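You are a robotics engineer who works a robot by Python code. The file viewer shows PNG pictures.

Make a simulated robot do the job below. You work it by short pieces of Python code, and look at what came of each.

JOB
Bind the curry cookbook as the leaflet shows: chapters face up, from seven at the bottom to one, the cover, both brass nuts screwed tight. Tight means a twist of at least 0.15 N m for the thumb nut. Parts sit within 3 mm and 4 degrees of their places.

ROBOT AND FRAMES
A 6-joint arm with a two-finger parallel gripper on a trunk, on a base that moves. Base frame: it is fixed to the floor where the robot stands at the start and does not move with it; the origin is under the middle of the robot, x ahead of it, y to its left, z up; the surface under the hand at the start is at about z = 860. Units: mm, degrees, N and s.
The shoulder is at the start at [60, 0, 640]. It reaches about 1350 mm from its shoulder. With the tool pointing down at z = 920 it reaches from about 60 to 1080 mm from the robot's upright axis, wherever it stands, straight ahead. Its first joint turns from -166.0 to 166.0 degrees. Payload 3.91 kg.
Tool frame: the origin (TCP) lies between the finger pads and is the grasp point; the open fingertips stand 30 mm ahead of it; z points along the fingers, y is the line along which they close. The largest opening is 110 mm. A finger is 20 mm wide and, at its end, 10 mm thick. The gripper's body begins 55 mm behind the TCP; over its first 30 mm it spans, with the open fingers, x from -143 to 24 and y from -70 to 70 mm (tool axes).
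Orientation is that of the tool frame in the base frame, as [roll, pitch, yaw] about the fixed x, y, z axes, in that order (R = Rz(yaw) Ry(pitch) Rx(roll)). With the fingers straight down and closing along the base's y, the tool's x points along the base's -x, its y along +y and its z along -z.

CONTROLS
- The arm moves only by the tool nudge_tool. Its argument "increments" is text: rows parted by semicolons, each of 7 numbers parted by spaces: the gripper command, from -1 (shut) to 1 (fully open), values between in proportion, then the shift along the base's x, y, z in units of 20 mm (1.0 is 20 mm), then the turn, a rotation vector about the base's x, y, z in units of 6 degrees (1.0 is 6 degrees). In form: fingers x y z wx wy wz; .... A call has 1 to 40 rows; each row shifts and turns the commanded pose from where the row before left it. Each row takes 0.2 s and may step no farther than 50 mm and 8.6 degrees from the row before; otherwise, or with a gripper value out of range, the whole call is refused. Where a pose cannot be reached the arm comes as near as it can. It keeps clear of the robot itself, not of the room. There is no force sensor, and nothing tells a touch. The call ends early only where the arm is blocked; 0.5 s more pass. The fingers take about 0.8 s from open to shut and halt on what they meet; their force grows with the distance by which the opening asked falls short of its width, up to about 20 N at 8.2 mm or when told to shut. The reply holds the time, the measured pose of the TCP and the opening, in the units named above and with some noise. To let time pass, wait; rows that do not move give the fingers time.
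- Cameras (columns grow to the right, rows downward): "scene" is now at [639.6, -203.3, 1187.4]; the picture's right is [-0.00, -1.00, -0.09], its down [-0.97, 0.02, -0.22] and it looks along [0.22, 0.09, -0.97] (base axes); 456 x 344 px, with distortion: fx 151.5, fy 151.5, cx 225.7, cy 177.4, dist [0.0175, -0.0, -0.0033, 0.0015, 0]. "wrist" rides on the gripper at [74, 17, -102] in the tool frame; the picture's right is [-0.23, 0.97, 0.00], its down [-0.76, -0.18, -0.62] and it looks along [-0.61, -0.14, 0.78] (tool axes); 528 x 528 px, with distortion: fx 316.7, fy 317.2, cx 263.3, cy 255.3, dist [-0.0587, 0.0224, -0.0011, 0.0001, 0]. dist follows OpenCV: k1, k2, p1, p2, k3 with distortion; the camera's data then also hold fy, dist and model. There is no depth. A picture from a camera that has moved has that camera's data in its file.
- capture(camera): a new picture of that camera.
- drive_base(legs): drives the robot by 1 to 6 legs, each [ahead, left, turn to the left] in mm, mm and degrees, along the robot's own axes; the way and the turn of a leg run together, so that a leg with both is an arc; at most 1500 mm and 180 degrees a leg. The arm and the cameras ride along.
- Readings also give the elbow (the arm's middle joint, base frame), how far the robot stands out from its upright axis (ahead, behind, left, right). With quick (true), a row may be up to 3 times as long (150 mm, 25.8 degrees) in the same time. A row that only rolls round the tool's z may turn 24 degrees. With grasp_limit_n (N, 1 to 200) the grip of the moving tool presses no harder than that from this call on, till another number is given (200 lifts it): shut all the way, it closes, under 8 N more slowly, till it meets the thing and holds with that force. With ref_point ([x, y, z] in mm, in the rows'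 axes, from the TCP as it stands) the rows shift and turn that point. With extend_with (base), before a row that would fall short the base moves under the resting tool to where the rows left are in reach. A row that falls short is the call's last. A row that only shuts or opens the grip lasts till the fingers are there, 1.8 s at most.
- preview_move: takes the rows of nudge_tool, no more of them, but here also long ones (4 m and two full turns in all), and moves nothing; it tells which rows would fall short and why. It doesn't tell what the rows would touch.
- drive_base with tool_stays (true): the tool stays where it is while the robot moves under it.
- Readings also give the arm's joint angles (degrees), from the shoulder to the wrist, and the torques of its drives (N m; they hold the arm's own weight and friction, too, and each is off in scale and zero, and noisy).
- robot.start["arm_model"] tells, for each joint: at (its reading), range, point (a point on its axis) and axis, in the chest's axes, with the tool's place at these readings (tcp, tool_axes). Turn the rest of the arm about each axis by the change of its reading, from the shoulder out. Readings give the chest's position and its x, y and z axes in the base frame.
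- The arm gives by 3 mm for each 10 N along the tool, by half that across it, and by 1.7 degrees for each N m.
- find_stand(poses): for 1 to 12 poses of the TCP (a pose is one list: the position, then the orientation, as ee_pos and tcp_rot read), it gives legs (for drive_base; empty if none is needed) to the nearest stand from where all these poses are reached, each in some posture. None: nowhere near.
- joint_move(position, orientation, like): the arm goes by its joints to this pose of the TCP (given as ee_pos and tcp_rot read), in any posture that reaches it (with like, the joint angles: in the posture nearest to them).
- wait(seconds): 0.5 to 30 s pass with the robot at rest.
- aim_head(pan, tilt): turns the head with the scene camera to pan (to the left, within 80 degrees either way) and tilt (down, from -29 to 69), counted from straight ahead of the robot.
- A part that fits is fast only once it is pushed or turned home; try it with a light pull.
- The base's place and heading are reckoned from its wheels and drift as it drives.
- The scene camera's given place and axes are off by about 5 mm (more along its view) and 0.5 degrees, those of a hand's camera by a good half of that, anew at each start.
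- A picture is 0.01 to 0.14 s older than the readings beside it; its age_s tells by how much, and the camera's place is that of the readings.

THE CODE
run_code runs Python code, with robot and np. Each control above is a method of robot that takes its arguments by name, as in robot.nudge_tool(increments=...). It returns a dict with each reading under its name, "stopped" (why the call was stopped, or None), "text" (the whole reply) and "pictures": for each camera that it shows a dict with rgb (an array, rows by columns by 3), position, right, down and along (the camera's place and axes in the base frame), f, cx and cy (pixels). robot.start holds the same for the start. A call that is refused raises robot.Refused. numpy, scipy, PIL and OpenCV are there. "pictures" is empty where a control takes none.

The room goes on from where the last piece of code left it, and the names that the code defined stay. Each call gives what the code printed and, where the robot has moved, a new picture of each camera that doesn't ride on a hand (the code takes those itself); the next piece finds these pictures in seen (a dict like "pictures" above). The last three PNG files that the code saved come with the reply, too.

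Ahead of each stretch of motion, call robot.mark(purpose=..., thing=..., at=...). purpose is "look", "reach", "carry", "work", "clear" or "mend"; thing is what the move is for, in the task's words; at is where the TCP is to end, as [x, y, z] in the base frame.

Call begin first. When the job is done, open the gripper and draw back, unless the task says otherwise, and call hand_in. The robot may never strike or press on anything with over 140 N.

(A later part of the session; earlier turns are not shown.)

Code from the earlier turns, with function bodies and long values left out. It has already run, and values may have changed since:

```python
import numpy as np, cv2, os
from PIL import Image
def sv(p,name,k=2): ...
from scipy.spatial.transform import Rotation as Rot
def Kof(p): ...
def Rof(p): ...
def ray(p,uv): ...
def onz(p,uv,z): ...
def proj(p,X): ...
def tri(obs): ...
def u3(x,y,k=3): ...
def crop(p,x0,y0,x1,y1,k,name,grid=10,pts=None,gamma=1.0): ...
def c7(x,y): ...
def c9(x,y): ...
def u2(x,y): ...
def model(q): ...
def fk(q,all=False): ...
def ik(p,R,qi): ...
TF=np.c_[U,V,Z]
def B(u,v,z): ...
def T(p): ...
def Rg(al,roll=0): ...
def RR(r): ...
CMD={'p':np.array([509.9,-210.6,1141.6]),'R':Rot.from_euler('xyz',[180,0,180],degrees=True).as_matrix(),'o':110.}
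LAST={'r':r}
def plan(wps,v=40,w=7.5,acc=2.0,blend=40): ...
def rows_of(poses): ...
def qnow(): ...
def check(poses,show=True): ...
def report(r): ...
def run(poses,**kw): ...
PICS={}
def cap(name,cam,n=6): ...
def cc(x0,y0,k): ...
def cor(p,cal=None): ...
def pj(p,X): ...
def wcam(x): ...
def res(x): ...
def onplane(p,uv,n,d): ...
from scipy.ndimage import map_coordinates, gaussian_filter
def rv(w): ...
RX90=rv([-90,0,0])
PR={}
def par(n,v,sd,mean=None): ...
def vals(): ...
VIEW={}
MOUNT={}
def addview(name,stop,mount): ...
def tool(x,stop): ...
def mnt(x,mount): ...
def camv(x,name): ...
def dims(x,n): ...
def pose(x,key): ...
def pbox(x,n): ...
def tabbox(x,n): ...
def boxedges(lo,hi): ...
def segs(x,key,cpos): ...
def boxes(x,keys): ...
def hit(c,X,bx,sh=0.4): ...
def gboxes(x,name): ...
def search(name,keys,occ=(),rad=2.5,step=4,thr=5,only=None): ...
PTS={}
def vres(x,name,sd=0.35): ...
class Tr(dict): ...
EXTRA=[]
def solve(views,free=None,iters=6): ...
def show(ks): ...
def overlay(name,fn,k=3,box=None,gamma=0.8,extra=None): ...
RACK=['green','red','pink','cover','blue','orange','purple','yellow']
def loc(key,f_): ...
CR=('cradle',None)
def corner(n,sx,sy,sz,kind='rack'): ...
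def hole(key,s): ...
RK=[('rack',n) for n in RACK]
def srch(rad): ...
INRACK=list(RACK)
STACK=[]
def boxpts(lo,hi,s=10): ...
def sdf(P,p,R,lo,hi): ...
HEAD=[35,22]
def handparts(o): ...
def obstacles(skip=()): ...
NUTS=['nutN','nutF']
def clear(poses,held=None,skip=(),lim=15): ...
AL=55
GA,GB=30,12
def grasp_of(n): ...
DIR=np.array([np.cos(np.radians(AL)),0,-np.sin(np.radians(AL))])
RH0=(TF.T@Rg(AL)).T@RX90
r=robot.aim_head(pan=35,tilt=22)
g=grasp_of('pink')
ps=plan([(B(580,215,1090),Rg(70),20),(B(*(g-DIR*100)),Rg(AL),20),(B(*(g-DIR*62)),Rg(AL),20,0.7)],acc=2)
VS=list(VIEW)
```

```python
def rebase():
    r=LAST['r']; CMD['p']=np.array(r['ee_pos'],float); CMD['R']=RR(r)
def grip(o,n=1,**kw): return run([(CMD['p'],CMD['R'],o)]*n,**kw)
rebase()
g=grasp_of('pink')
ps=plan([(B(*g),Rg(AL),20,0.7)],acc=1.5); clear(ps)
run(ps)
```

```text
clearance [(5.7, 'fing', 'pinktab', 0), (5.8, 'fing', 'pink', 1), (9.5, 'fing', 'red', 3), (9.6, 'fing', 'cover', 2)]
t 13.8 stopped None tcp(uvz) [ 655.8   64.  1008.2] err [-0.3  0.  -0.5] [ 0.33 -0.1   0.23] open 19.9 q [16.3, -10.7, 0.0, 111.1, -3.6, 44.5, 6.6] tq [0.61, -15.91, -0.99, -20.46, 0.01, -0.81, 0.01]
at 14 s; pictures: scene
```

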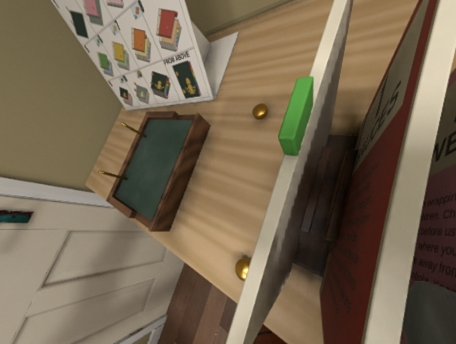

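```python
cap('G7s0','scene'); cap('G7w0','wrist')
grip(0)
cap('G7s','scene'); cap('G7w','wrist')
def hand_nom(n):
    lo,hi=pbox(vals(),n); return -RH0@np.array([lo[0]+GA,lo[1]+GB,0])
def heldpts(n,d):
    x=vals(); P=boxpts(*pbox(x,n),8)
    if n!='cover': P=np.r_[P,boxpts(*tabbox(x,n),8)]
    return P@(RH0@rv(d[3:])).T+d[:3]
def tool_for(d,pp,Rp):
    """tool pose (base frame) that puts the held plate's hole midpoint at pp with axes Rp (table frame)"""
    R=Rp@(RH0@rv(d[3:])).T; return TF@(pp-R@d[:3]),TF@R
d0=np.r_[hand_nom('pink'),0,0,0]; print(d0)
c=PR['cradle'][0][:3]; hp,hR=tool_for(d0,c+[0,0,82],np.eye(3)); print(T(hp))
def carry_wps(g,hp,hR):
    h=T(hp)
    return [(B(g[0],g[1],g[2]+70),Rg(AL),0,0.8),(B(g[0],g[1],1195),Rg(AL),0),(B(645,max(g[1]+120,200),1180),Rg(AL,25),0),(B(h[0],h[1]-25,1080),Rg(AL,75),0),(hp+[0,0,25],hR,0),(hp,hR,0,0.6)]
rebase()
ps=plan(carry_wps(T(CMD['p']),hp,hR),acc=2); Qs=check(ps); clear(ps,held=heldpts('pink',d0),skip=['pink'],lim=25)
print(np.c_[np.array([T(x[0]) for x in ps]),Qs[1:]].round(0))
sv(PICS['G7w'],'a.png',2)
```

```text
t 14.3 stopped None tcp(uvz) [ 655.7   64.4 1008.8] err [-0.5  0.4  0.1] [-0.16 -0.1  -0.31] open 5.6 q [15.9, -10.7, 0.0, 111.2, -4.9, 44.6, 8.0] tq [0.84, -15.64, -1.58, -20.3, -0.04, -0.68, 0.05]
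[ 13.95   0.   141.29   0.     0.     0.  ]
[636.24 378.75 985.43]
rows 21 qmin [ -1. -11.  91.  -5.  33. -49.] qmax [ 16.  -4. 125. 129.  63.  17.] max step [ 2.  2.  4. 17.  5. 13.]
clearance [(1.0, 'held', 'rib2-1', 0), (1.0, 'held', 'rib21', 2), (4.4, 'held', 'rack', 0), (12.3, 'held', 'redtab', 6), (14.9, 'held', 'table', 0), (16.0, 'fing', 'red', 0), (16.3, 'head', 'green', 18), (16.8, 'held', 'greentab', 7), (17.4, 'fing', 'cover', 0), (21.0, 'held', 'rib1-1', 2), (21.0, 'held', 'rib31', 0), (22.4, 'held', 'post-1', 20), (22.4, 'held', 'post1', 20), (22.6, 'body', 'cradle', 20), (24.8, 'body', 'cover', 0)]
[[ 656.   64. 1016.   16.  -11.  110.   -5.   45.    8.]
 [ 656.   64. 1038.   16.  -11.  108.   -4.   48.    7.]
 [ 656.   64. 1071.   16.  -11.  105.   -4.   51.    7.]
 [ 656.   64. 1106.   16.  -11.  101.   -4.   55.    6.]
 [ 656.   64. 1144.   16.  -10.   97.   -3.   59.    6.]
 [ 655.   69. 1177.   16.  -10.   93.   -3.   62.    6.]
 [ 654.   91. 1191.   15.   -9.   91.    0.   63.    8.]
 [ 651.  129. 1188.   12.  -10.   92.    5.   62.   11.]
 [ 648.  167. 1184.   10.  -10.   93.   10.   59.   15.]
 [ 645.  199. 1176.    9.  -10.   95.   16.   55.   17.]
 [ 644.  225. 1164.    8.  -10.   98.   23.   51.   17.]
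 [ 642.  247. 1149.    7.  -11.  101.   31.   47.   15.]
 [ 641.  269. 1135.    6.  -11.  104.   40.   43.   12.]
 [ 640.  292. 1120.    5.  -11.  107.   51.   39.    6.]
 [ 639.  314. 1106.    4.  -10.  110.   64.   35.   -1.]
 [ 637.  336. 1091.    2.  -10.  113.   79.   33.  -11.]
 [ 636.  354. 1070.    1.   -9.  116.   97.   34.  -23.]
 [ 636.  368. 1040.   -0.   -7.  120.  114.   37.  -36.]
 [ 636.  376. 1010.   -1.   -5.  123.  125.   42.  -45.]
 [ 636.  379.  991.   -1.   -4.  125.  129.   44.  -48.]
 [ 636.  379.  985.   -1.   -4.  125.  129.   44.  -49.]]
at 14 s; pictures: scene, a.png
```

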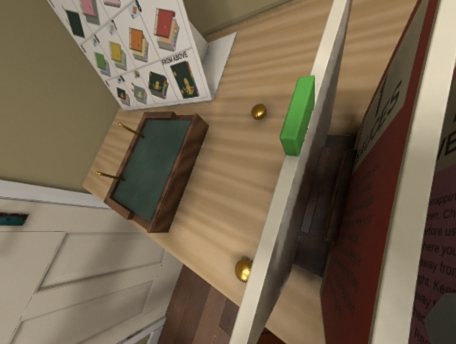

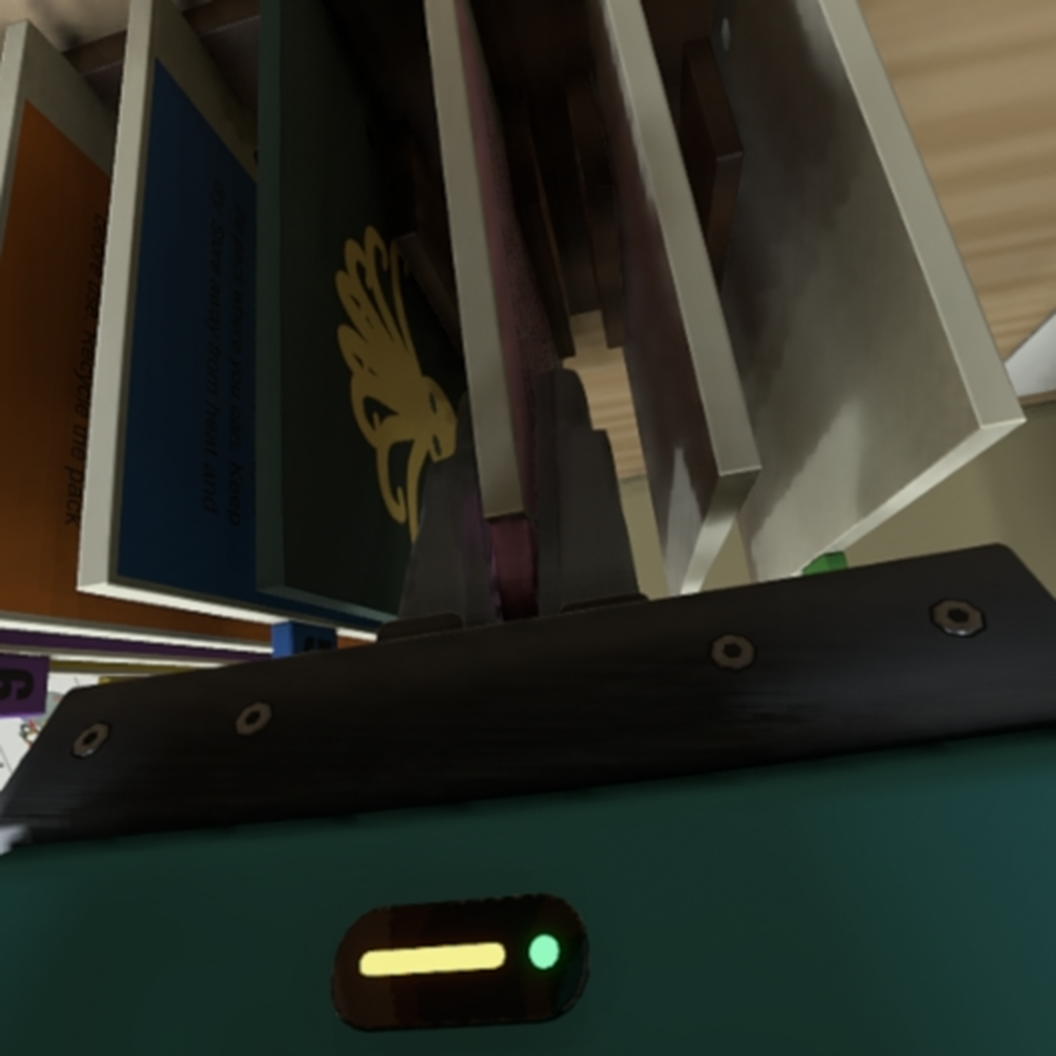

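```python
def carry_wps(g,hp,hR):
    h=T(hp)
    return [(B(g[0],g[1],g[2]+70),Rg(AL),0,0.8),(B(g[0],g[1],1200),Rg(AL),0),(B(645,max(g[1]+120,205),1185),Rg(AL,25),0),(B(h[0],h[1]-12,1090),Rg(AL,75),0),(hp+[0,0,30],hR,0),(hp,hR,0,0.6)]
ps=plan(carry_wps(T(CMD['p']),hp,hR),acc=2); Qs=check(ps); clear(ps,held=heldpts('pink',d0),skip=['pink'],lim=22)
print(robot.preview_move(increments='; '.join(rows_of(ps)))['text'])
robot.mark(purpose='carry',thing='chapter 7 (pink)',at=hp.round(0).tolist())
run(ps); INRACK.remove('pink')
cap('H7s','scene'); cap('H7w','wrist')
sv(PICS['H7s'],'a.png',3); sv(PICS['H7w'],'b.png',2)
```

```text
rows 21 qmin [ -1. -11.  90.  -5.  32. -49.] qmax [ 16.  -4. 125. 129.  64.  18.] max step [ 2.  2.  5. 19.  5. 14.]
clearance [(1.0, 'held', 'rib2-1', 0), (1.0, 'held', 'rib21', 2), (4.6, 'held', 'rack', 0), (15.1, 'held', 'table', 0), (16.0, 'fing', 'red', 0), (16.4, 'held', 'redtab', 6), (17.4, 'fing', 'cover', 0), (20.0, 'head', 'green', 18), (21.0, 'held', 'rib1-1', 2), (21.0, 'held', 'rib31', 0), (21.6, 'held', 'greentab', 7)]
every row is in reach
t 18.9 stopped None tcp(uvz) [637.6 379.9 985.1] err [ 1.3  1.1 -0.3] [-0.11  0.2  -0.1 ] open 6.0 q [-1.1, -3.8, 0.0, 125.3, 129.1, 44.1, -48.6] tq [0.41, -24.03, -1.41, -19.82, 0.83, 1.27, -0.08]
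at 19 s; pictures: scene, a.png, b.png
```

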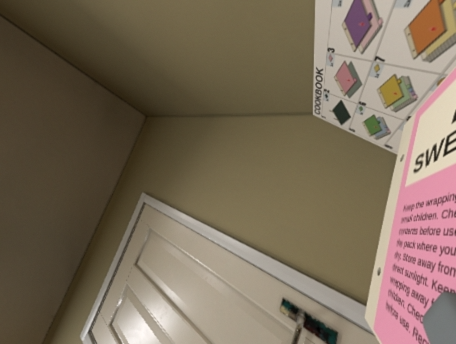

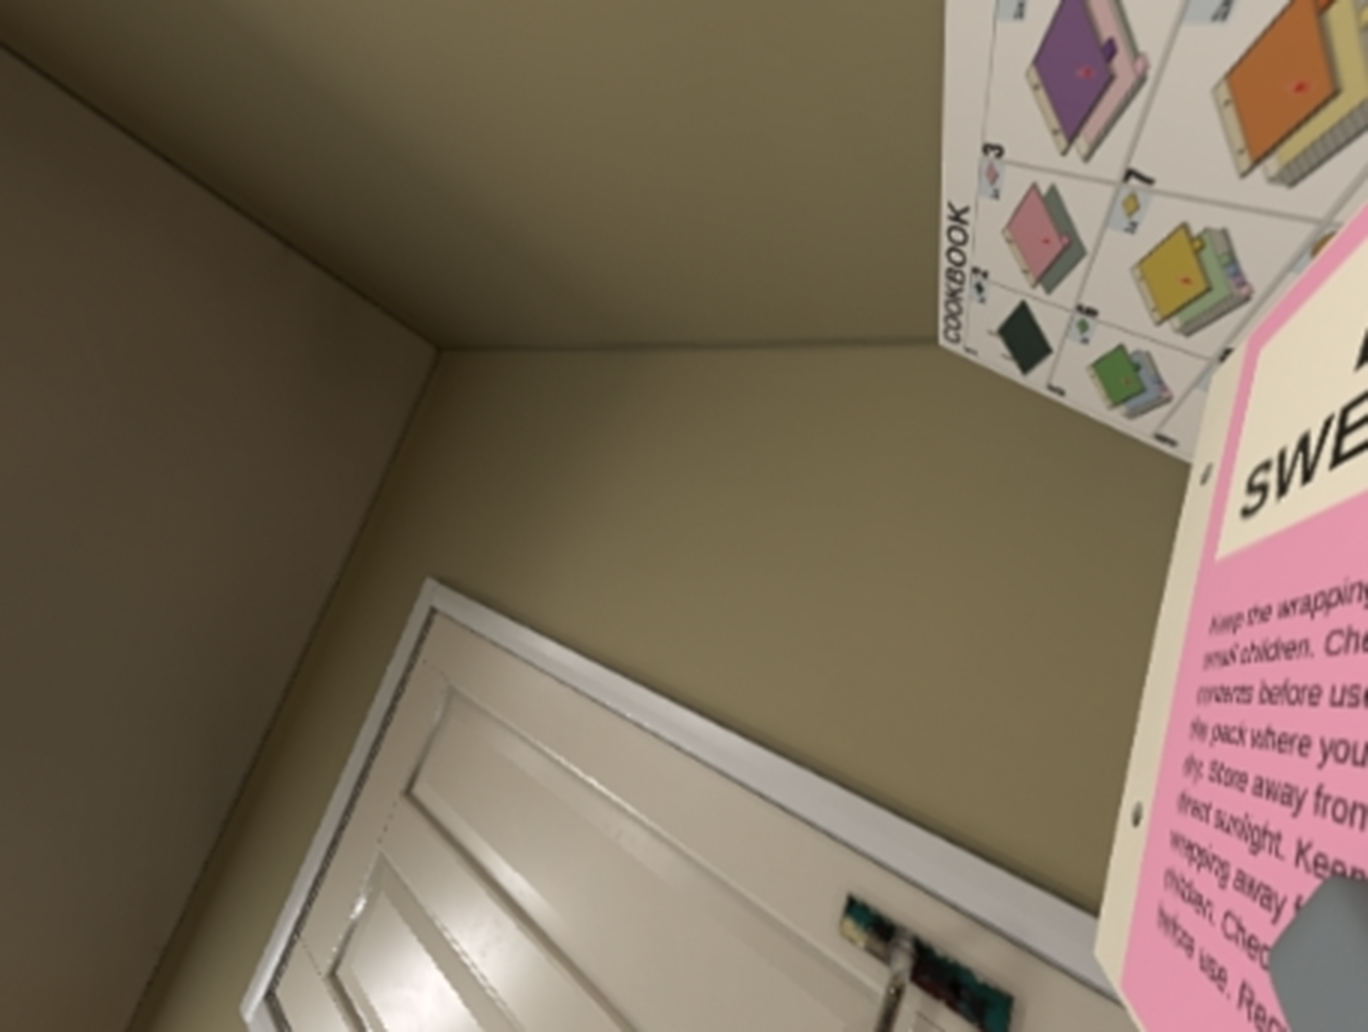

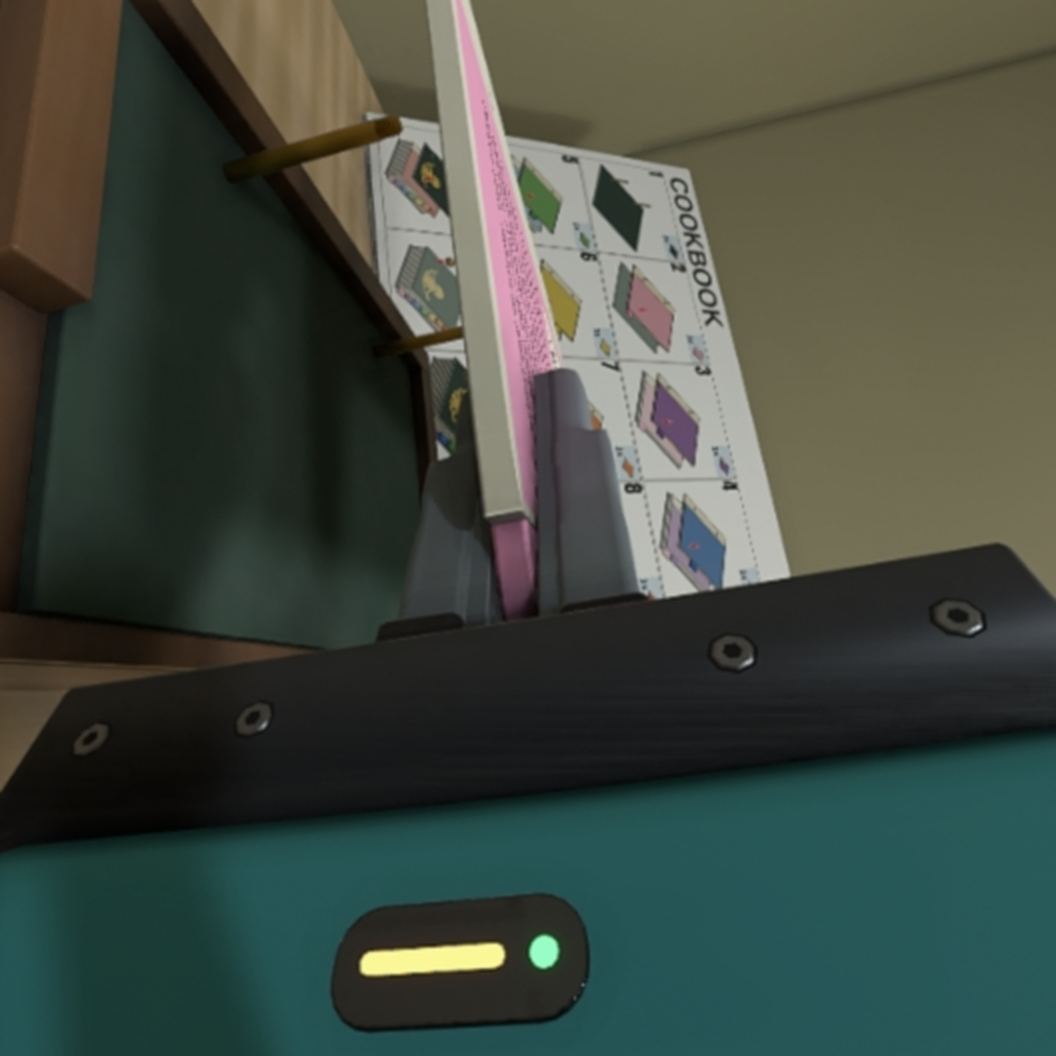

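```python
for nm,st in [('G7s0','G70'),('G7w0','G70'),('H7s','H7'),('H7w','H7')]: addview(nm,st,'h' if 's' in nm[2:] else 'w')
par('hand_pink',d0,[2,.5,2,1,1,1])
HK=('hand','pink','H7','pink')
def blob(name,uv,r=5):
    img=PICS[name]['img'].mean(2); uv=np.array(uv,float)
    for it in range(3):
        x0,y0=int(round(uv[0])),int(round(uv[1])); yy,xx=np.mgrid[y0-r:y0+r+1,x0-2:x0+3]
        a=img[yy,xx]; w=np.clip(np.percentile(a,80)-a-8,0,None); uv=np.array([(w*xx).sum(),(w*yy).sum()])/w.sum()
    return uv
hN,hF=blob('H7s',u3(1137,814)),blob('H7s',u3(1206,474)); print(hN,hF)
x=vals(); print(pj(camv(x,'H7s'),[hole(HK,-1)(x),hole(HK,1)(x)]))
PTS['H7s']=[(hole(HK,-1),hN,0.25),(hole(HK,1),hF,0.25)]
for rad in (3,1.5):
    search('H7s',[HK],rad=rad); search('H7w',[HK,CR],rad=rad); search('G7w0',RK,rad=rad); search('G7s0',RK+[CR],rad=rad)
    print(solve(['H7s','H7w','G7w0','G7s0'],free=lambda k:k in('hand_pink','stop_H7','stop_G70'),iters=5))
    show(['hand_pink','stop_H7','stop_G70'])
def gap(key):
    x=vals(); p,R=pose(x,key); pc,Rc=pose(x,CR)
    print('holes minus posts N',(p+R@[-55,0,0]-pc-Rc@[-55,0,0]).round(2),'F',(p+R@[55,0,0]-pc-Rc@[55,0,0]).round(2),'rot',np.degrees(Rot.from_matrix(Rc.T@R).as_rotvec()).round(2))
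gap(HK)
overlay('H7s','a.png',k=4,box=(330,60,456,344)); overlay('H7w','b.png',k=3,box=(0,0,330,340))
```

```text
[378.51 271.54] [401.57 157.85]
[[377.89 270.44]
 [401.21 157.25]]
358.4849864097164
hand_pink [ 14.14  -0.15 140.36  -0.25  -0.07  -0.03] +- [0.19 0.09 0.28 0.04 0.05 0.13]
stop_H7 [ 0.26  0.   -0.93  0.06  0.09  0.44] +- [0.48 0.16 0.33 0.11 0.06 0.1 ]
stop_G70 [ 0.29 -0.17 -0.79  0.04  0.01  0.  ] +- [0.04 0.02 0.03 0.01 0.03 0.01]
245.71614783154416
hand_pink [ 14.38  -0.32 140.76  -0.24  -0.02   0.15] +- [0.18 0.09 0.29 0.04 0.06 0.13]
stop_H7 [-0.66 -0.   -0.89  0.06  0.04  0.35] +- [0.6  0.15 0.33 0.11 0.07 0.11]
stop_G70 [ 0.37 -0.21 -0.89  0.05  0.06 -0.  ] +- [0.03 0.02 0.02 0.01 0.02 0.01]
holes minus posts N [-0.52  0.81 80.29] F [-0.52  1.66 79.85] rot [-0.27  0.23  0.44]
at 19 s; pictures: a.png, b.png
```

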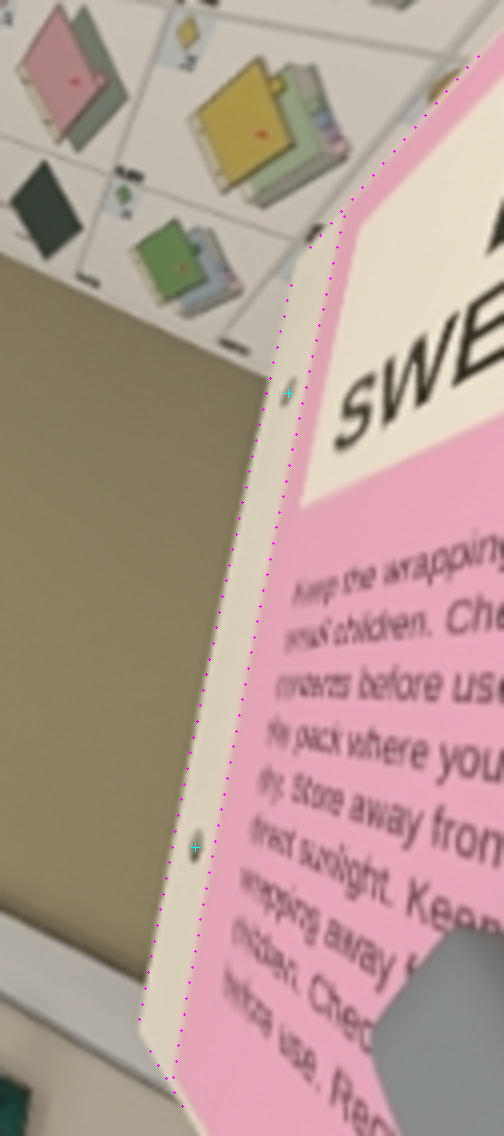

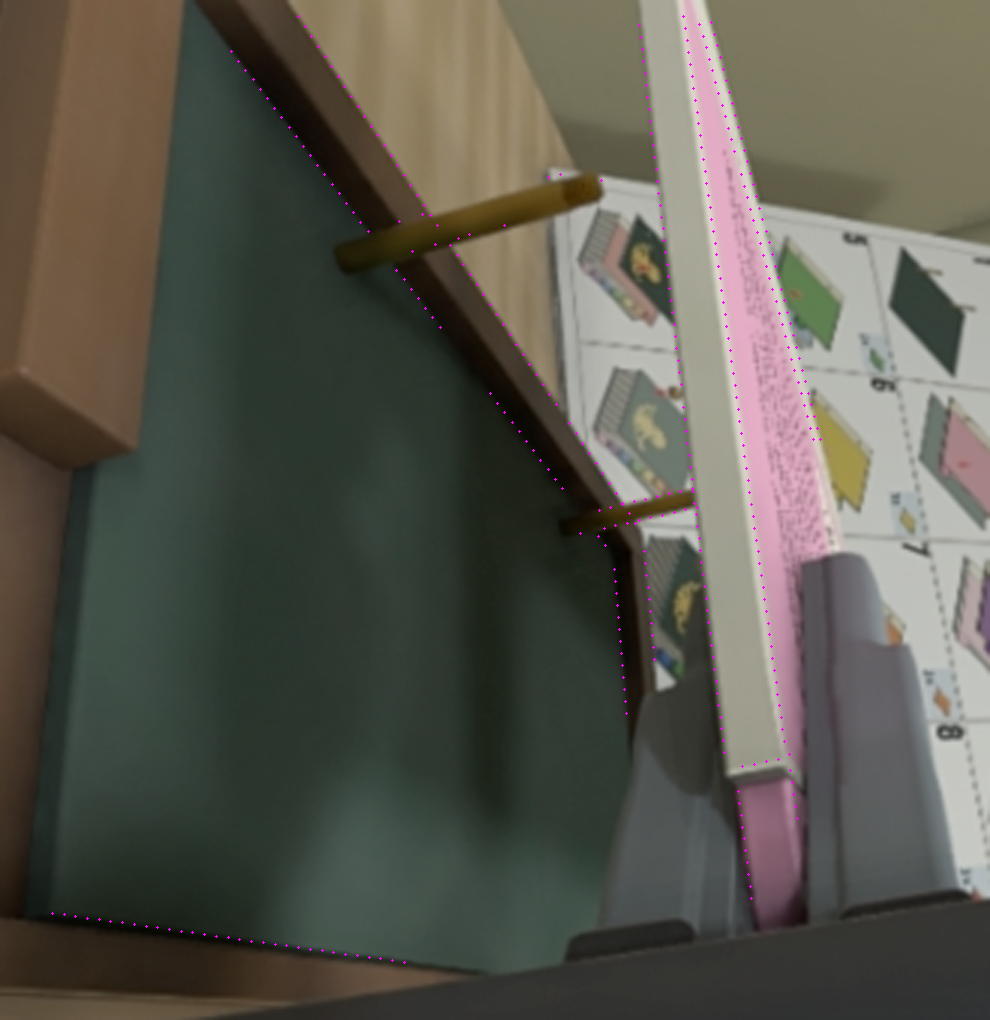

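```python
def wire(name,keys,fn,k=3,box=None,gamma=0.7):
    x=vals(); c=camv(x,name); a=PICS[name]['rgb']; x0,y0,x1,y1=box or (0,0,a.shape[1],a.shape[0])
    im=np.ascontiguousarray(cv2.resize((255*(a[y0:y1,x0:x1]/255.)**gamma).astype(np.uint8),None,fx=k,fy=k,interpolation=cv2.INTER_CUBIC))
    for key in keys:
        for a_,b_ in segs(x,key,c['position']):
            n=max(2,int(np.linalg.norm(b_-a_)/2)); X=a_+np.outer(np.linspace(0,1,n),b_-a_); cz=(X-c['position'])@Rof(c).T
            X=X[(cz[:,2]>10)&(np.hypot(cz[:,0],cz[:,1])<2.1*cz[:,2])]
            if len(X):
                for u,v in pj(c,X): cv2.circle(im,(int(round((u-x0+.5)*k-.5)),int(round((v-y0+.5)*k-.5))),1,(0,255,255),-1)
    Image.fromarray(im).save(fn)
wire('H7w',[CR],'a.png',k=4,box=(0,0,260,340))
crop(PICS['H7w'],150,45,220,90,12,'b.png',gamma=0.7)
```

```text
at 19 s; pictures: a.png, b.png
```

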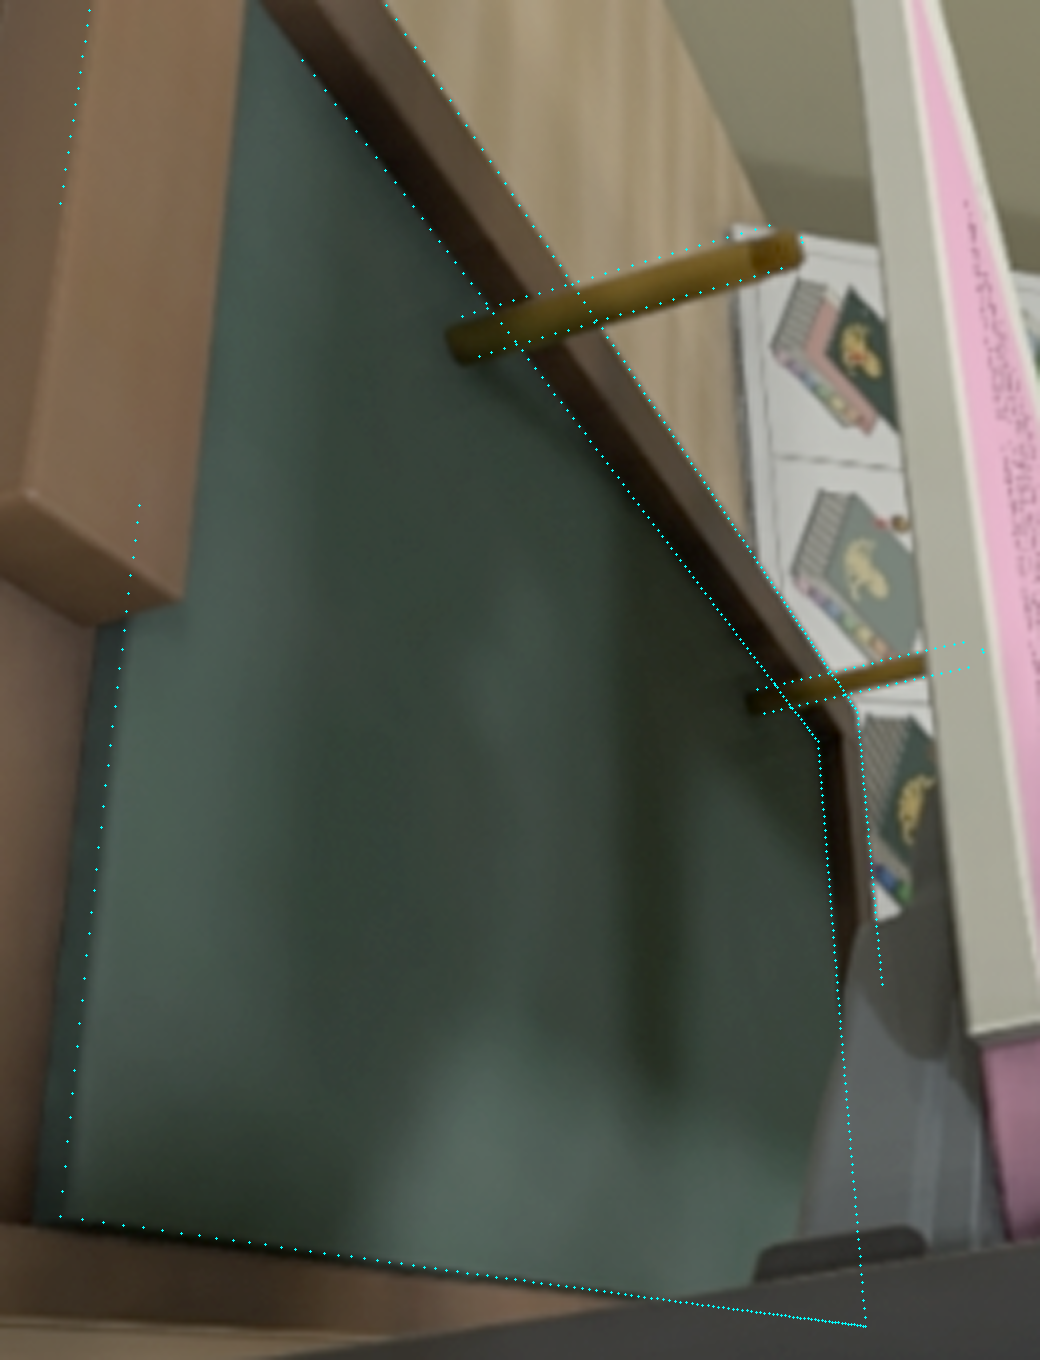

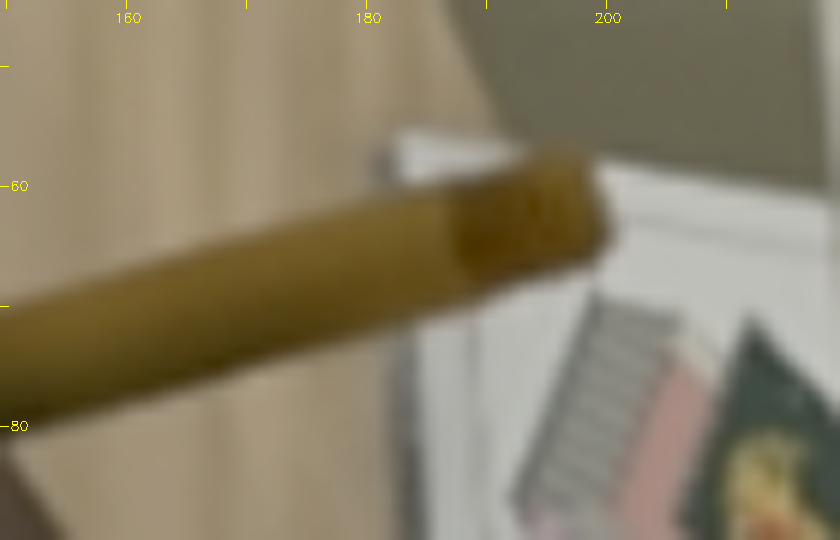

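```python
robot.mark(purpose='look',thing='posts under chapter 7',at=hp.round(0).tolist())
r=robot.aim_head(pan=-6,tilt=22); report(r)
cap('H7s2','scene',10); cap('H7w2','wrist',10)
addview('H7s2','H7','h2'); addview('H7w2','H7','w')
sv(PICS['H7s2'],'a.png',3)
crop(PICS['H7w2'],205,0,295,200,6,'b.png',gamma=2.0)
x=vals(); print(pj(camv(x,'H7w2'),[hole(HK,-1)(x),hole(HK,1)(x)]))
```

```text
t 20.4 stopped None tcp(uvz) [637.5 379.5 985.3] err [ 1.3  0.8 -0.1] [-0.11  0.2  -0.1 ] open 6.0 q [-1.0, -3.8, 0.0, 125.3, 129.0, 44.1, -48.5] tq [0.39, -23.8, -1.02, -20.39, 0.76, 1.38, -0.1]
[[244.64  45.23]
 [273.9  153.92]]
at 20 s; pictures: scene, a.png, b.png
```

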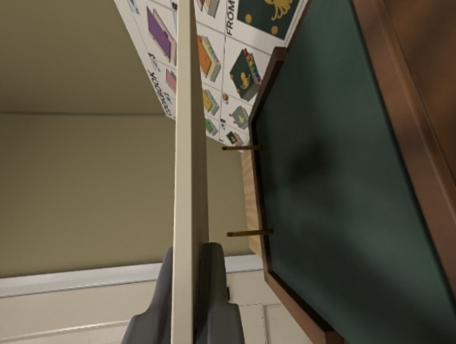

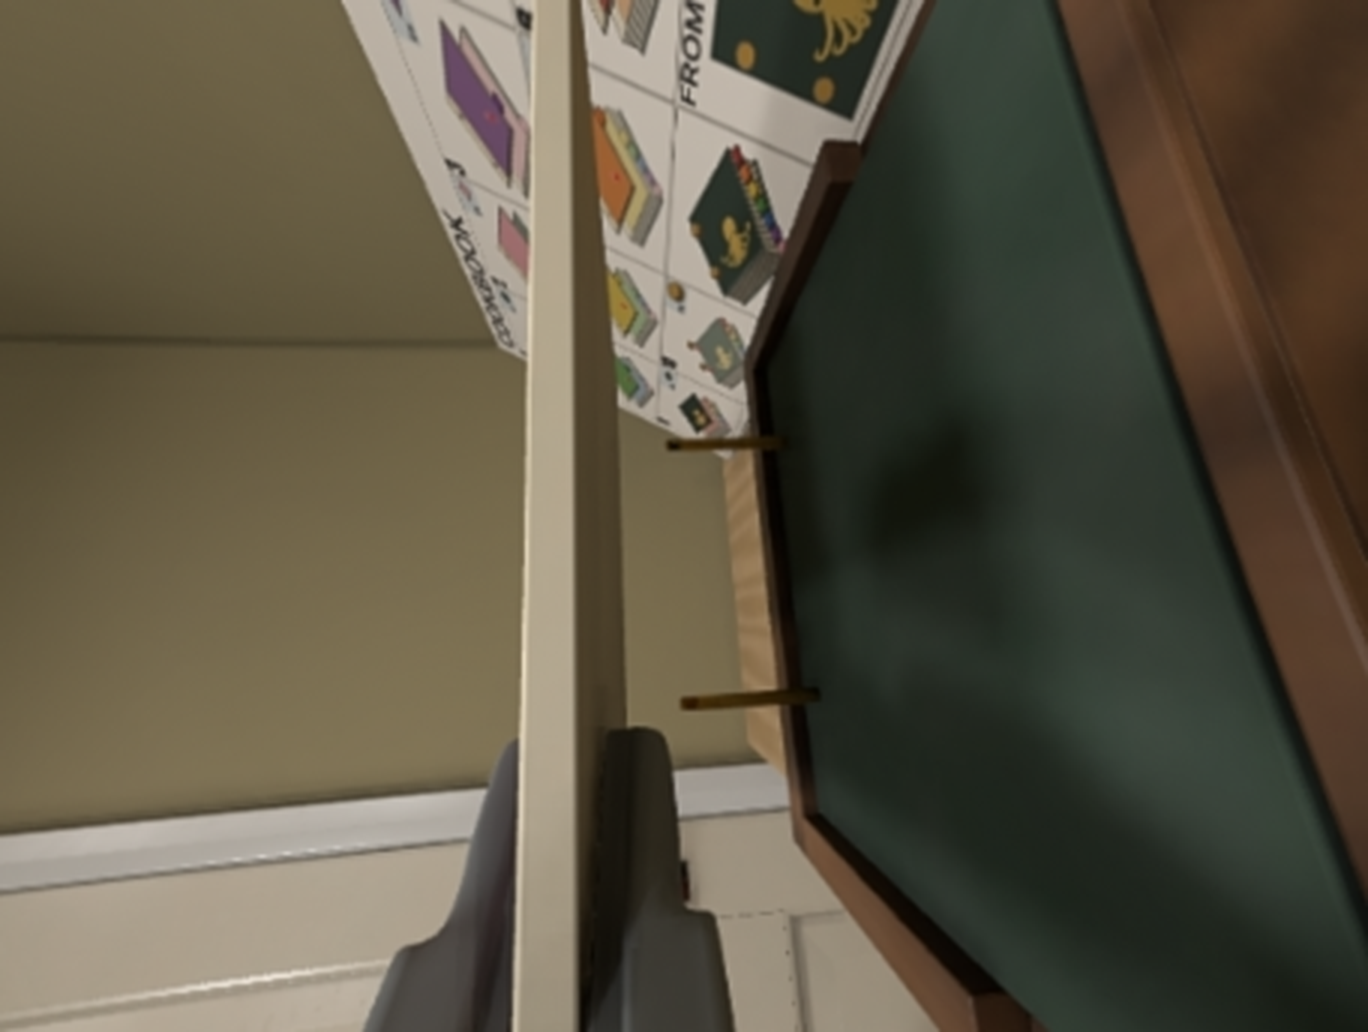

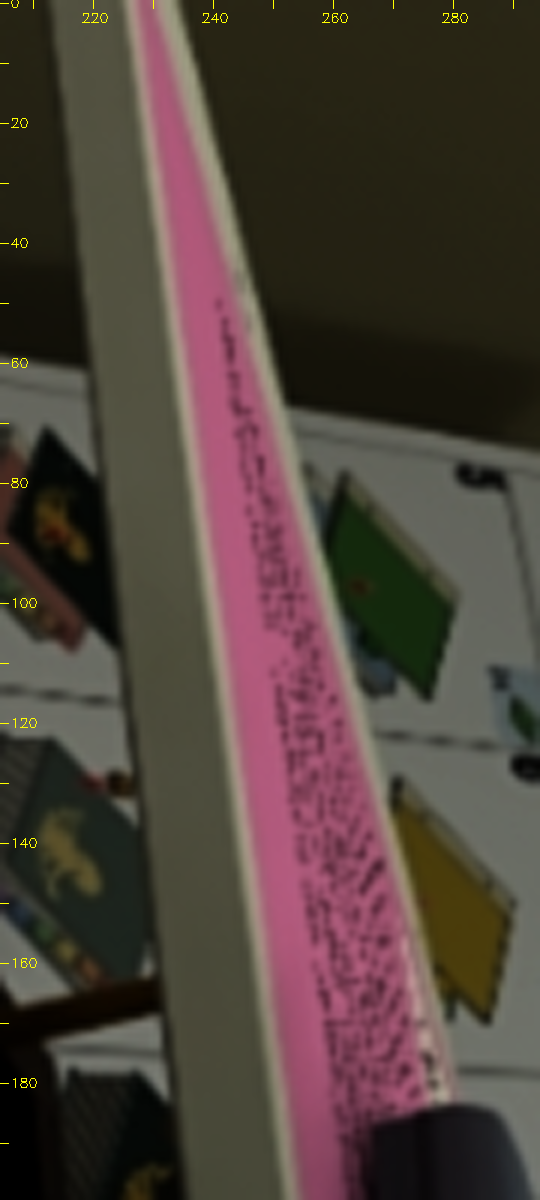

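```python
exec(r'''
AXM={}
def postline(name,zs=np.arange(4,54,2.5),rad=2.5,zmin=0,occ=()):
    x=vals(); c=camv(x,name); img=PICS[name]['img']; H,Wd=img.shape[:2]; p,R=pose(x,CR); out=[]
    bx=boxes(x,list(occ))[:-8]+gboxes(x,name)
    for s in (-1,1):
        for z in zs:
            if z<zmin: continue
            X=p+R@[s*x['post'][0]/2,0,z]
            if ((X-c['position'])@c['along'])<20 or hit(c['position'],X[None],bx,sh=-1)[0]: continue
            uv=pj(c,X)[0]; tg=pj(c,X+[0,0,.1])[0]-uv; tg/=np.linalg.norm(tg); n=np.array([-tg[1],tg[0]])
            d=X-c['position']; sd=np.array([-d[1],d[0],0]); sd/=np.linalg.norm(sd); w=abs((pj(c,X+2.5*sd)[0]-uv)@n)
            if not(w+4<uv[0]<Wd-w-5 and w+4<uv[1]<H-w-5): continue
            ds=np.arange(-w-rad-2,w+rad+2,0.125); pts=uv+ds[:,None,None]*n+np.array([-.7,0,.7])[None,:,None]*tg
            pr=np.stack([map_coordinates(img[...,ch],[pts[...,1],pts[...,0]],order=1,mode='nearest').mean(1) for ch in range(3)],1)
            g=gaussian_filter(np.linalg.norm(pr[8:]-pr[:-8],axis=1),2.5); dd=ds[4:-4]
            pk=[j for j in range(1,len(g)-1) if g[j]>=g[j-1] and g[j]>g[j+1] and g[j]>5]
            pos={j:dd[j]+.125*.5*(g[j-1]-g[j+1])/(g[j-1]-2*g[j]+g[j+1]) for j in pk}
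            cs=[(min(g[a],g[b]),(pos[a]+pos[b])/2,(pos[b]-pos[a])/2) for a in pk for b in pk if b>a and abs((pos[b]-pos[a])/2-w)<0.6 and abs(pos[a]+pos[b])/2<rad]
            if cs:
                q=max(cs); out.append((s,z,uv+q[1]*n,n,min(1,q[0]/20),q[1],q[2]/w*2.5))
    AXM[name]=out; return out
_vres=vres
def vres(x,name,sd=0.35):
    r=_vres(x,name,sd); o=AXM.get(name)
    if o:
        c=camv(x,name); p,R=pose(x,CR); S=np.array([q[0] for q in o]); X=np.c_[S*x['post'][0]/2,0*S,[q[1] for q in o]]@R.T+p
        cnt=np.array([(S==s).sum() for s in S])
        e=((pj(c,X)-np.array([q[2] for q in o]))*np.array([q[3] for q in o])).sum(1)/0.15
        r=np.r_[r,np.sign(e)*np.sqrt(4*np.log1p(e*e/4))*np.array([q[4] for q in o])*np.minimum(1,np.sqrt(6/cnt))]
    return r
''')
nopost=lambda key,i: not(key[0]=='cradle' and i>=11 and i not in (13,16))
for v in ['H7w','H7w2','H7s2','L1s','L1s2','L1s4']:
    o=postline(v,occ=[HK] if v[0]=='H' else [])
    for s in (-1,1):
        q=np.array([[a[1],a[5],a[6],a[4]] for a in o if a[0]==s])
        if len(q): print(v,s,len(q),'off',np.round(q[:,1],2).tolist(),'r',np.median(q[:,2]).round(2))
```

```text
H7w -1 8 off [1.56, -1.43, 1.9, 1.59, 1.68, 1.71, 1.67, 1.69] r 2.76
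H7w 1 13 off [0.13, -0.59, 1.2, 0.66, 0.47, 0.06, 0.02, 0.09, 0.22, 0.2, 0.09, 0.3, 0.12] r 2.63
H7w2 -1 7 off [1.24, 1.19, 1.15, 1.26, 1.23, 1.08, 1.17] r 2.76
H7w2 1 12 off [-0.08, -0.55, 0.6, 0.06, -0.11, -0.29, -0.17, -0.21, -0.12, -0.22, -0.27, -0.14] r 2.66
H7s2 -1 19 off [0.2, -1.12, -0.99, -0.11, -0.01, 0.05, 0.09, -0.07, -0.17, -0.14, -0.07, 0.02, 0.09, 0.11, -0.06, -0.09, -0.12, -0.03, 0.1] r 2.71
H7s2 1 19 off [-0.78, -0.71, -0.84, -0.42, -0.73, -0.65, -0.63, -0.74, -0.76, -0.75, -0.63, -0.62, -0.61, -0.6, -0.61, -0.55, -0.49, -0.33, -0.23] r 2.59
L1s -1 4 off [0.02, 0.06, -0.01, -0.15] r 2.86
L1s 1 19 off [0.08, 0.0, 0.12, 0.26, 0.37, 0.33, 0.06, 0.21, 0.24, 0.34, 0.27, 0.22, 0.27, 0.25, 0.31, 0.24, 0.84, 0.88, 0.8] r 2.79
L1s2 -1 17 off [0.22, 0.22, 0.03, 0.07, 0.06, -0.07, -0.15, -0.07, -0.03, -0.06, -0.03, -0.03, 0.04, -0.03, -0.2, 0.15, 0.13] r 2.77
L1s2 1 18 off [0.05, 0.01, 0.16, 0.24, 0.08, -0.06, -0.0, -0.02, 0.07, -0.07, 0.06, 0.02, 0.04, -0.07, 0.01, -0.05, 0.91, 0.92] r 2.84
L1s4 -1 17 off [0.05, 0.08, 0.11, 0.08, 0.08, -0.02, -0.1, -0.11, -0.05, -0.04, 0.01, 0.05, 0.07, -0.02, 0.35, 0.38, 0.39] r 2.71
at 20 s; pictures: none, as the robot has not moved
```

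```python
def given(k):
    p=PICS[k]; rd=p['read']; R=RR(rd); return R.T@(p['position']-np.array(rd['ee_pos'])),R.T@Rot.from_matrix(Rof(p).T).as_matrix()
for k in ['L1s4','P7s','G7s0','H7s','H7s2','W0b','L1w2','P7w','H7w','H7w2']:
    a,b=given(k); m=MOUNT[VIEW[k][1]]; print(k,a.round(2),np.degrees(Rot.from_matrix(b@m[1].T).as_rotvec()).round(2))
addview('H7s2','H7b','h2'); addview('H7w2','H7b','w')
a,b=given('H7s'); DR=MOUNT['h'][1]@b.T; Dp=MOUNT['h'][0]-DR@a
a,b=given('H7s2'); MOUNT['h2']=(DR@a+Dp,DR@b)
def tie(x):
    R1,R2=MOUNT['h'][1],MOUNT['h2'][1]; d1,d2=x['m_h'],x['m_h2']
    return np.r_[(R1@d1[:3]-R2@d2[:3])/0.25,(R1@d1[3:]-R2@d2[3:])/0.06]
EXTRA[:]=[tie]
HKb=('hand','pink','H7b','pink')
VS=list(VIEW)
for it in range(2):
    rad=2 if it==0 else 1.5
    search('H7s',[HK],rad=rad); search('H7w',[HK,CR],rad=rad,only=nopost); search('H7w2',[HKb,CR],rad=rad,only=nopost); search('H7s2',[HKb,CR],rad=rad,only=nopost)
    for v in ['L1s','L1s2','L1s4']: search(v,[CR],rad=1.5,only=nopost); postline(v,zs=np.arange(4,47,2.5))
    postline('H7w',occ=[HK]); postline('H7w2',occ=[HKb]); postline('H7s2',occ=[HKb])
    print(solve(VS,iters=5)); gap(HK); gap(HKb)
show(['scal','m_w','m_h','m_h2','stop_0','stop_L1','stop_P7','stop_G70','stop_H7','stop_H7b','hand_pink','pdim','post','crd','cradle','rack_pink'])
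for v in ['H7w2','H7s2']:
    o=postline(v,occ=[HKb])
    for s in (-1,1): print(v,s,np.median([a[5] for a in o if a[0]==s]).round(2))
x=vals(); print(pj(camv(x,'H7s'),[hole(HK,-1)(x),hole(HK,1)(x)])-[hN,hF])
overlay('H7s2','a.png')
```

```text
L1s4 [-72.38  55.23 -52.89] [0. 0. 0.]
P7s [-73.13  55.41 -51.32] [0.03 0.13 0.02]
G7s0 [-73.35  55.08 -50.98] [0.13 0.13 0.05]
H7s [-72.78  55.24 -52.4 ] [-0.09  0.15  0.02]
H7s2 [-72.87 -10.   -35.45] [0. 0. 0.]
W0b [  72.2   17.4 -104.5] [-0.13  0.25  0.35]
L1w2 [  73.95   18.35 -105.25] [-0.01  0.08  0.24]
P7w [  72.05   17.74 -102.89] [0.03 0.17 0.38]
H7w [  72.58   18.81 -102.9 ] [-0.02  0.15  0.3 ]
H7w2 [  72.44   18.91 -102.87] [0.01 0.16 0.29]
823.1109254665736
holes minus posts N [-1.19  1.04 80.42] F [-1.19  1.52 79.73] rot [-0.44  0.35  0.25]
holes minus posts N [-0.9   0.76 80.27] F [-0.9   1.33 79.68] rot [-0.44  0.3   0.29]
815.4189196839282
holes minus posts N [-1.07  1.33 80.33] F [-1.08  2.24 79.61] rot [-0.36  0.37  0.47]
holes minus posts N [-1.04  1.09 80.29] F [-1.04  1.98 79.66] rot [-0.41  0.33  0.46]
scal [-0.44  1.3   4.66  0.41 -0.46 -0.07] +- [0.28 0.42 0.3  0.07 0.08 0.07]
m_w [ 0.22  0.35 -0.65 -0.09  0.04  0.1 ] +- [0.22 0.25 0.24 0.05 0.05 0.05]
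m_h [ 0.81 -0.77  0.11 -0.07  0.03  0.05] +- [0.24 0.29 0.26 0.07 0.07 0.06]
m_h2 [-0.02 -0.77  0.81 -0.05  0.02 -0.02] +- [0.26 0.31 0.26 0.07 0.07 0.07]
stop_0 [ 0.59  0.37  0.1   0.23  0.22 -0.01] +- [0.45 0.49 0.5  0.07 0.08 0.08]
stop_L1 [-0.07  0.51  1.03  0.05 -0.17 -0.08] +- [0.37 0.42 0.38 0.08 0.07 0.07]
stop_P7 [ 0.61  0.22 -0.47  0.14  0.11  0.02] +- [0.37 0.38 0.38 0.07 0.06 0.08]
stop_G70 [ 0.71 -0.03 -0.56  0.08  0.08 -0.08] +- [0.37 0.37 0.37 0.07 0.06 0.08]
stop_H7 [-0.79  0.44  0.18 -0.02  0.07  0.09] +- [0.42 0.45 0.46 0.1  0.08 0.09]
stop_H7b [-0.7   0.55  0.06 -0.07  0.02  0.08] +- [0.41 0.44 0.44 0.09 0.08 0.09]
hand_pink [ 14.63  -0.09 140.47  -0.2    0.1    0.38] +- [0.39 0.28 0.54 0.06 0.06 0.12]
pdim [199.03 149.84   6.14  14.48] +- [0.37 0.31 0.02 0.24]
post [109.71  56.37   2.78] +- [0.22 0.21 0.12]
crd [ 205.22 -138.96   16.47  119.6    33.79    6.63 -146.97  119.11  -43.49] +- [0.4  0.29 0.3  0.23 0.25 0.12 0.31 0.24 0.27]
cradle [706.47 501.97 904.64   0.04  -0.01  -0.11] +- [0.62 0.69 0.57 0.08 0.06 0.08]
rack_pink [725.8   64.76 886.31   0.08  -0.02   0.01] +- [0.53 0.46 0.58 0.07 0.06 0.07]
H7w2 -1 0.02
H7w2 1 -0.01
H7s2 -1 0.11
H7s2 1 -0.16
[[-0.08 -0.3 ]
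 [-0.02  0.64]]
at 20 s; pictures: a.png
```

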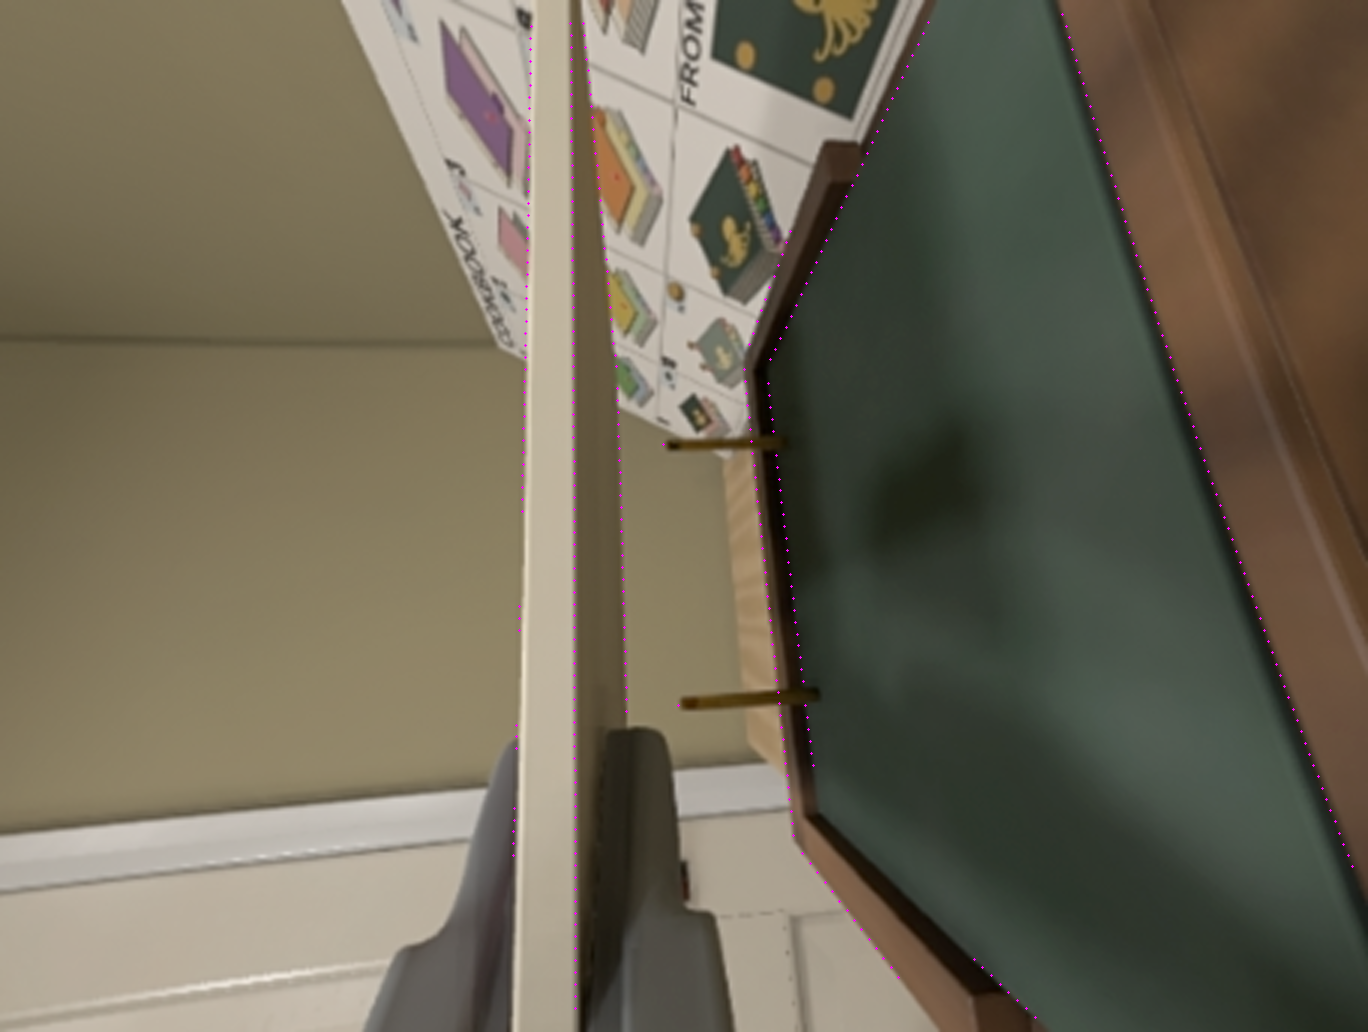

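```python
def rectify(name,key,Xr,Yr,z,s=12):
    x=vals(); c=camv(x,name); p,R=pose(x,key)
    gx,gy=np.meshgrid(np.arange(*Xr,1/s),np.arange(Yr[1],Yr[0],-1/s)); P=np.c_[gx.ravel(),gy.ravel(),np.full(gx.size,z)]@R.T+p
    uv=pj(c,P); img=PICS[name]['img']
    return np.stack([map_coordinates(img[...,ch],[uv[:,1],uv[:,0]],order=3,mode='nearest').reshape(gx.shape) for ch in range(3)],2)
def holeview(name,key,s,z=3.05):
    h=vals()['post'][0]/2*s; a=rectify(name,key,(h-16,h+16),(-16,18),z); a=np.clip((a-a.min())/(np.percentile(a,99)-a.min())*255,0,255).astype(np.uint8).copy()
    cv2.circle(a,(16*12,18*12),int(3.5*12),(255,0,255),1); cv2.line(a,(0,int((18-vals()['pdim'][3])*12)),(384,int((18-vals()['pdim'][3])*12)),(0,255,255),1); return a
G=('rack','green')
Image.fromarray(np.vstack([np.hstack([holeview('H7s',HK,-1),holeview('H7s',HK,1),holeview('H7w',HK,-1)]),np.hstack([holeview('L1s3',G,-1),holeview('L1s3',G,1),holeview('L1w2',G,-1)])])).save('a.png')
print(PICS['H7s']['img'][151:165,398:406].mean(2).round().astype(int)); print(PICS['H7s']['img'][264:279,375:383].mean(2).round().astype(int))
x=vals(); p,R=tool(x,'G70'); pp,Rp=pose(x,('rack','pink')); print('from rack',R.T@(pp-p),np.degrees(Rot.from_matrix(RH0.T@R.T@Rp).as_rotvec()))
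```

```text
[[178 188 188 189 190 190 191 192]
 [181 188 189 189 191 191 191 194]
 [186 188 188 190 192 190 192 195]
 [187 188 190 190 176 159 178 194]
 [186 189 194 185 148 136 174 195]
 [188 191 196 169 132 143 183 196]
 [190 191 186 146 124 154 191 197]
 [191 188 161 120 124 165 194 196]
 [192 189 148 110 139 182 194 192]
 [191 187 129 111 163 191 195 187]
 [191 187 148 155 186 194 195 182]
 [190 190 184 189 192 194 195 178]
 [189 190 190 191 191 194 193 177]
 [189 189 190 191 192 194 189 177]]
[[191 194 192 192 192 192 192 192]
 [193 192 192 193 193 193 193 193]
 [194 192 194 196 191 193 193 194]
 [195 193 193 183 158 176 193 195]
 [194 193 187 162 137 156 192 195]
 [194 193 177 146 128 145 192 196]
 [194 193 165 125 117 145 192 197]
 [194 190 149 108 106 143 193 197]
 [194 191 145  96  93 142 193 197]
 [193 191 142  83  95 175 197 194]
 [193 191 147  83 115 191 197 191]
 [192 192 169 132 165 195 195 189]
 [191 193 191 186 192 195 194 187]
 [192 192 193 192 193 193 193 186]
 [192 191 192 192 192 193 193 185]]
from rack [ 12.93  -0.26 139.11] [-0.33  0.14  0.  ]
at 20 s; pictures: a.png
```

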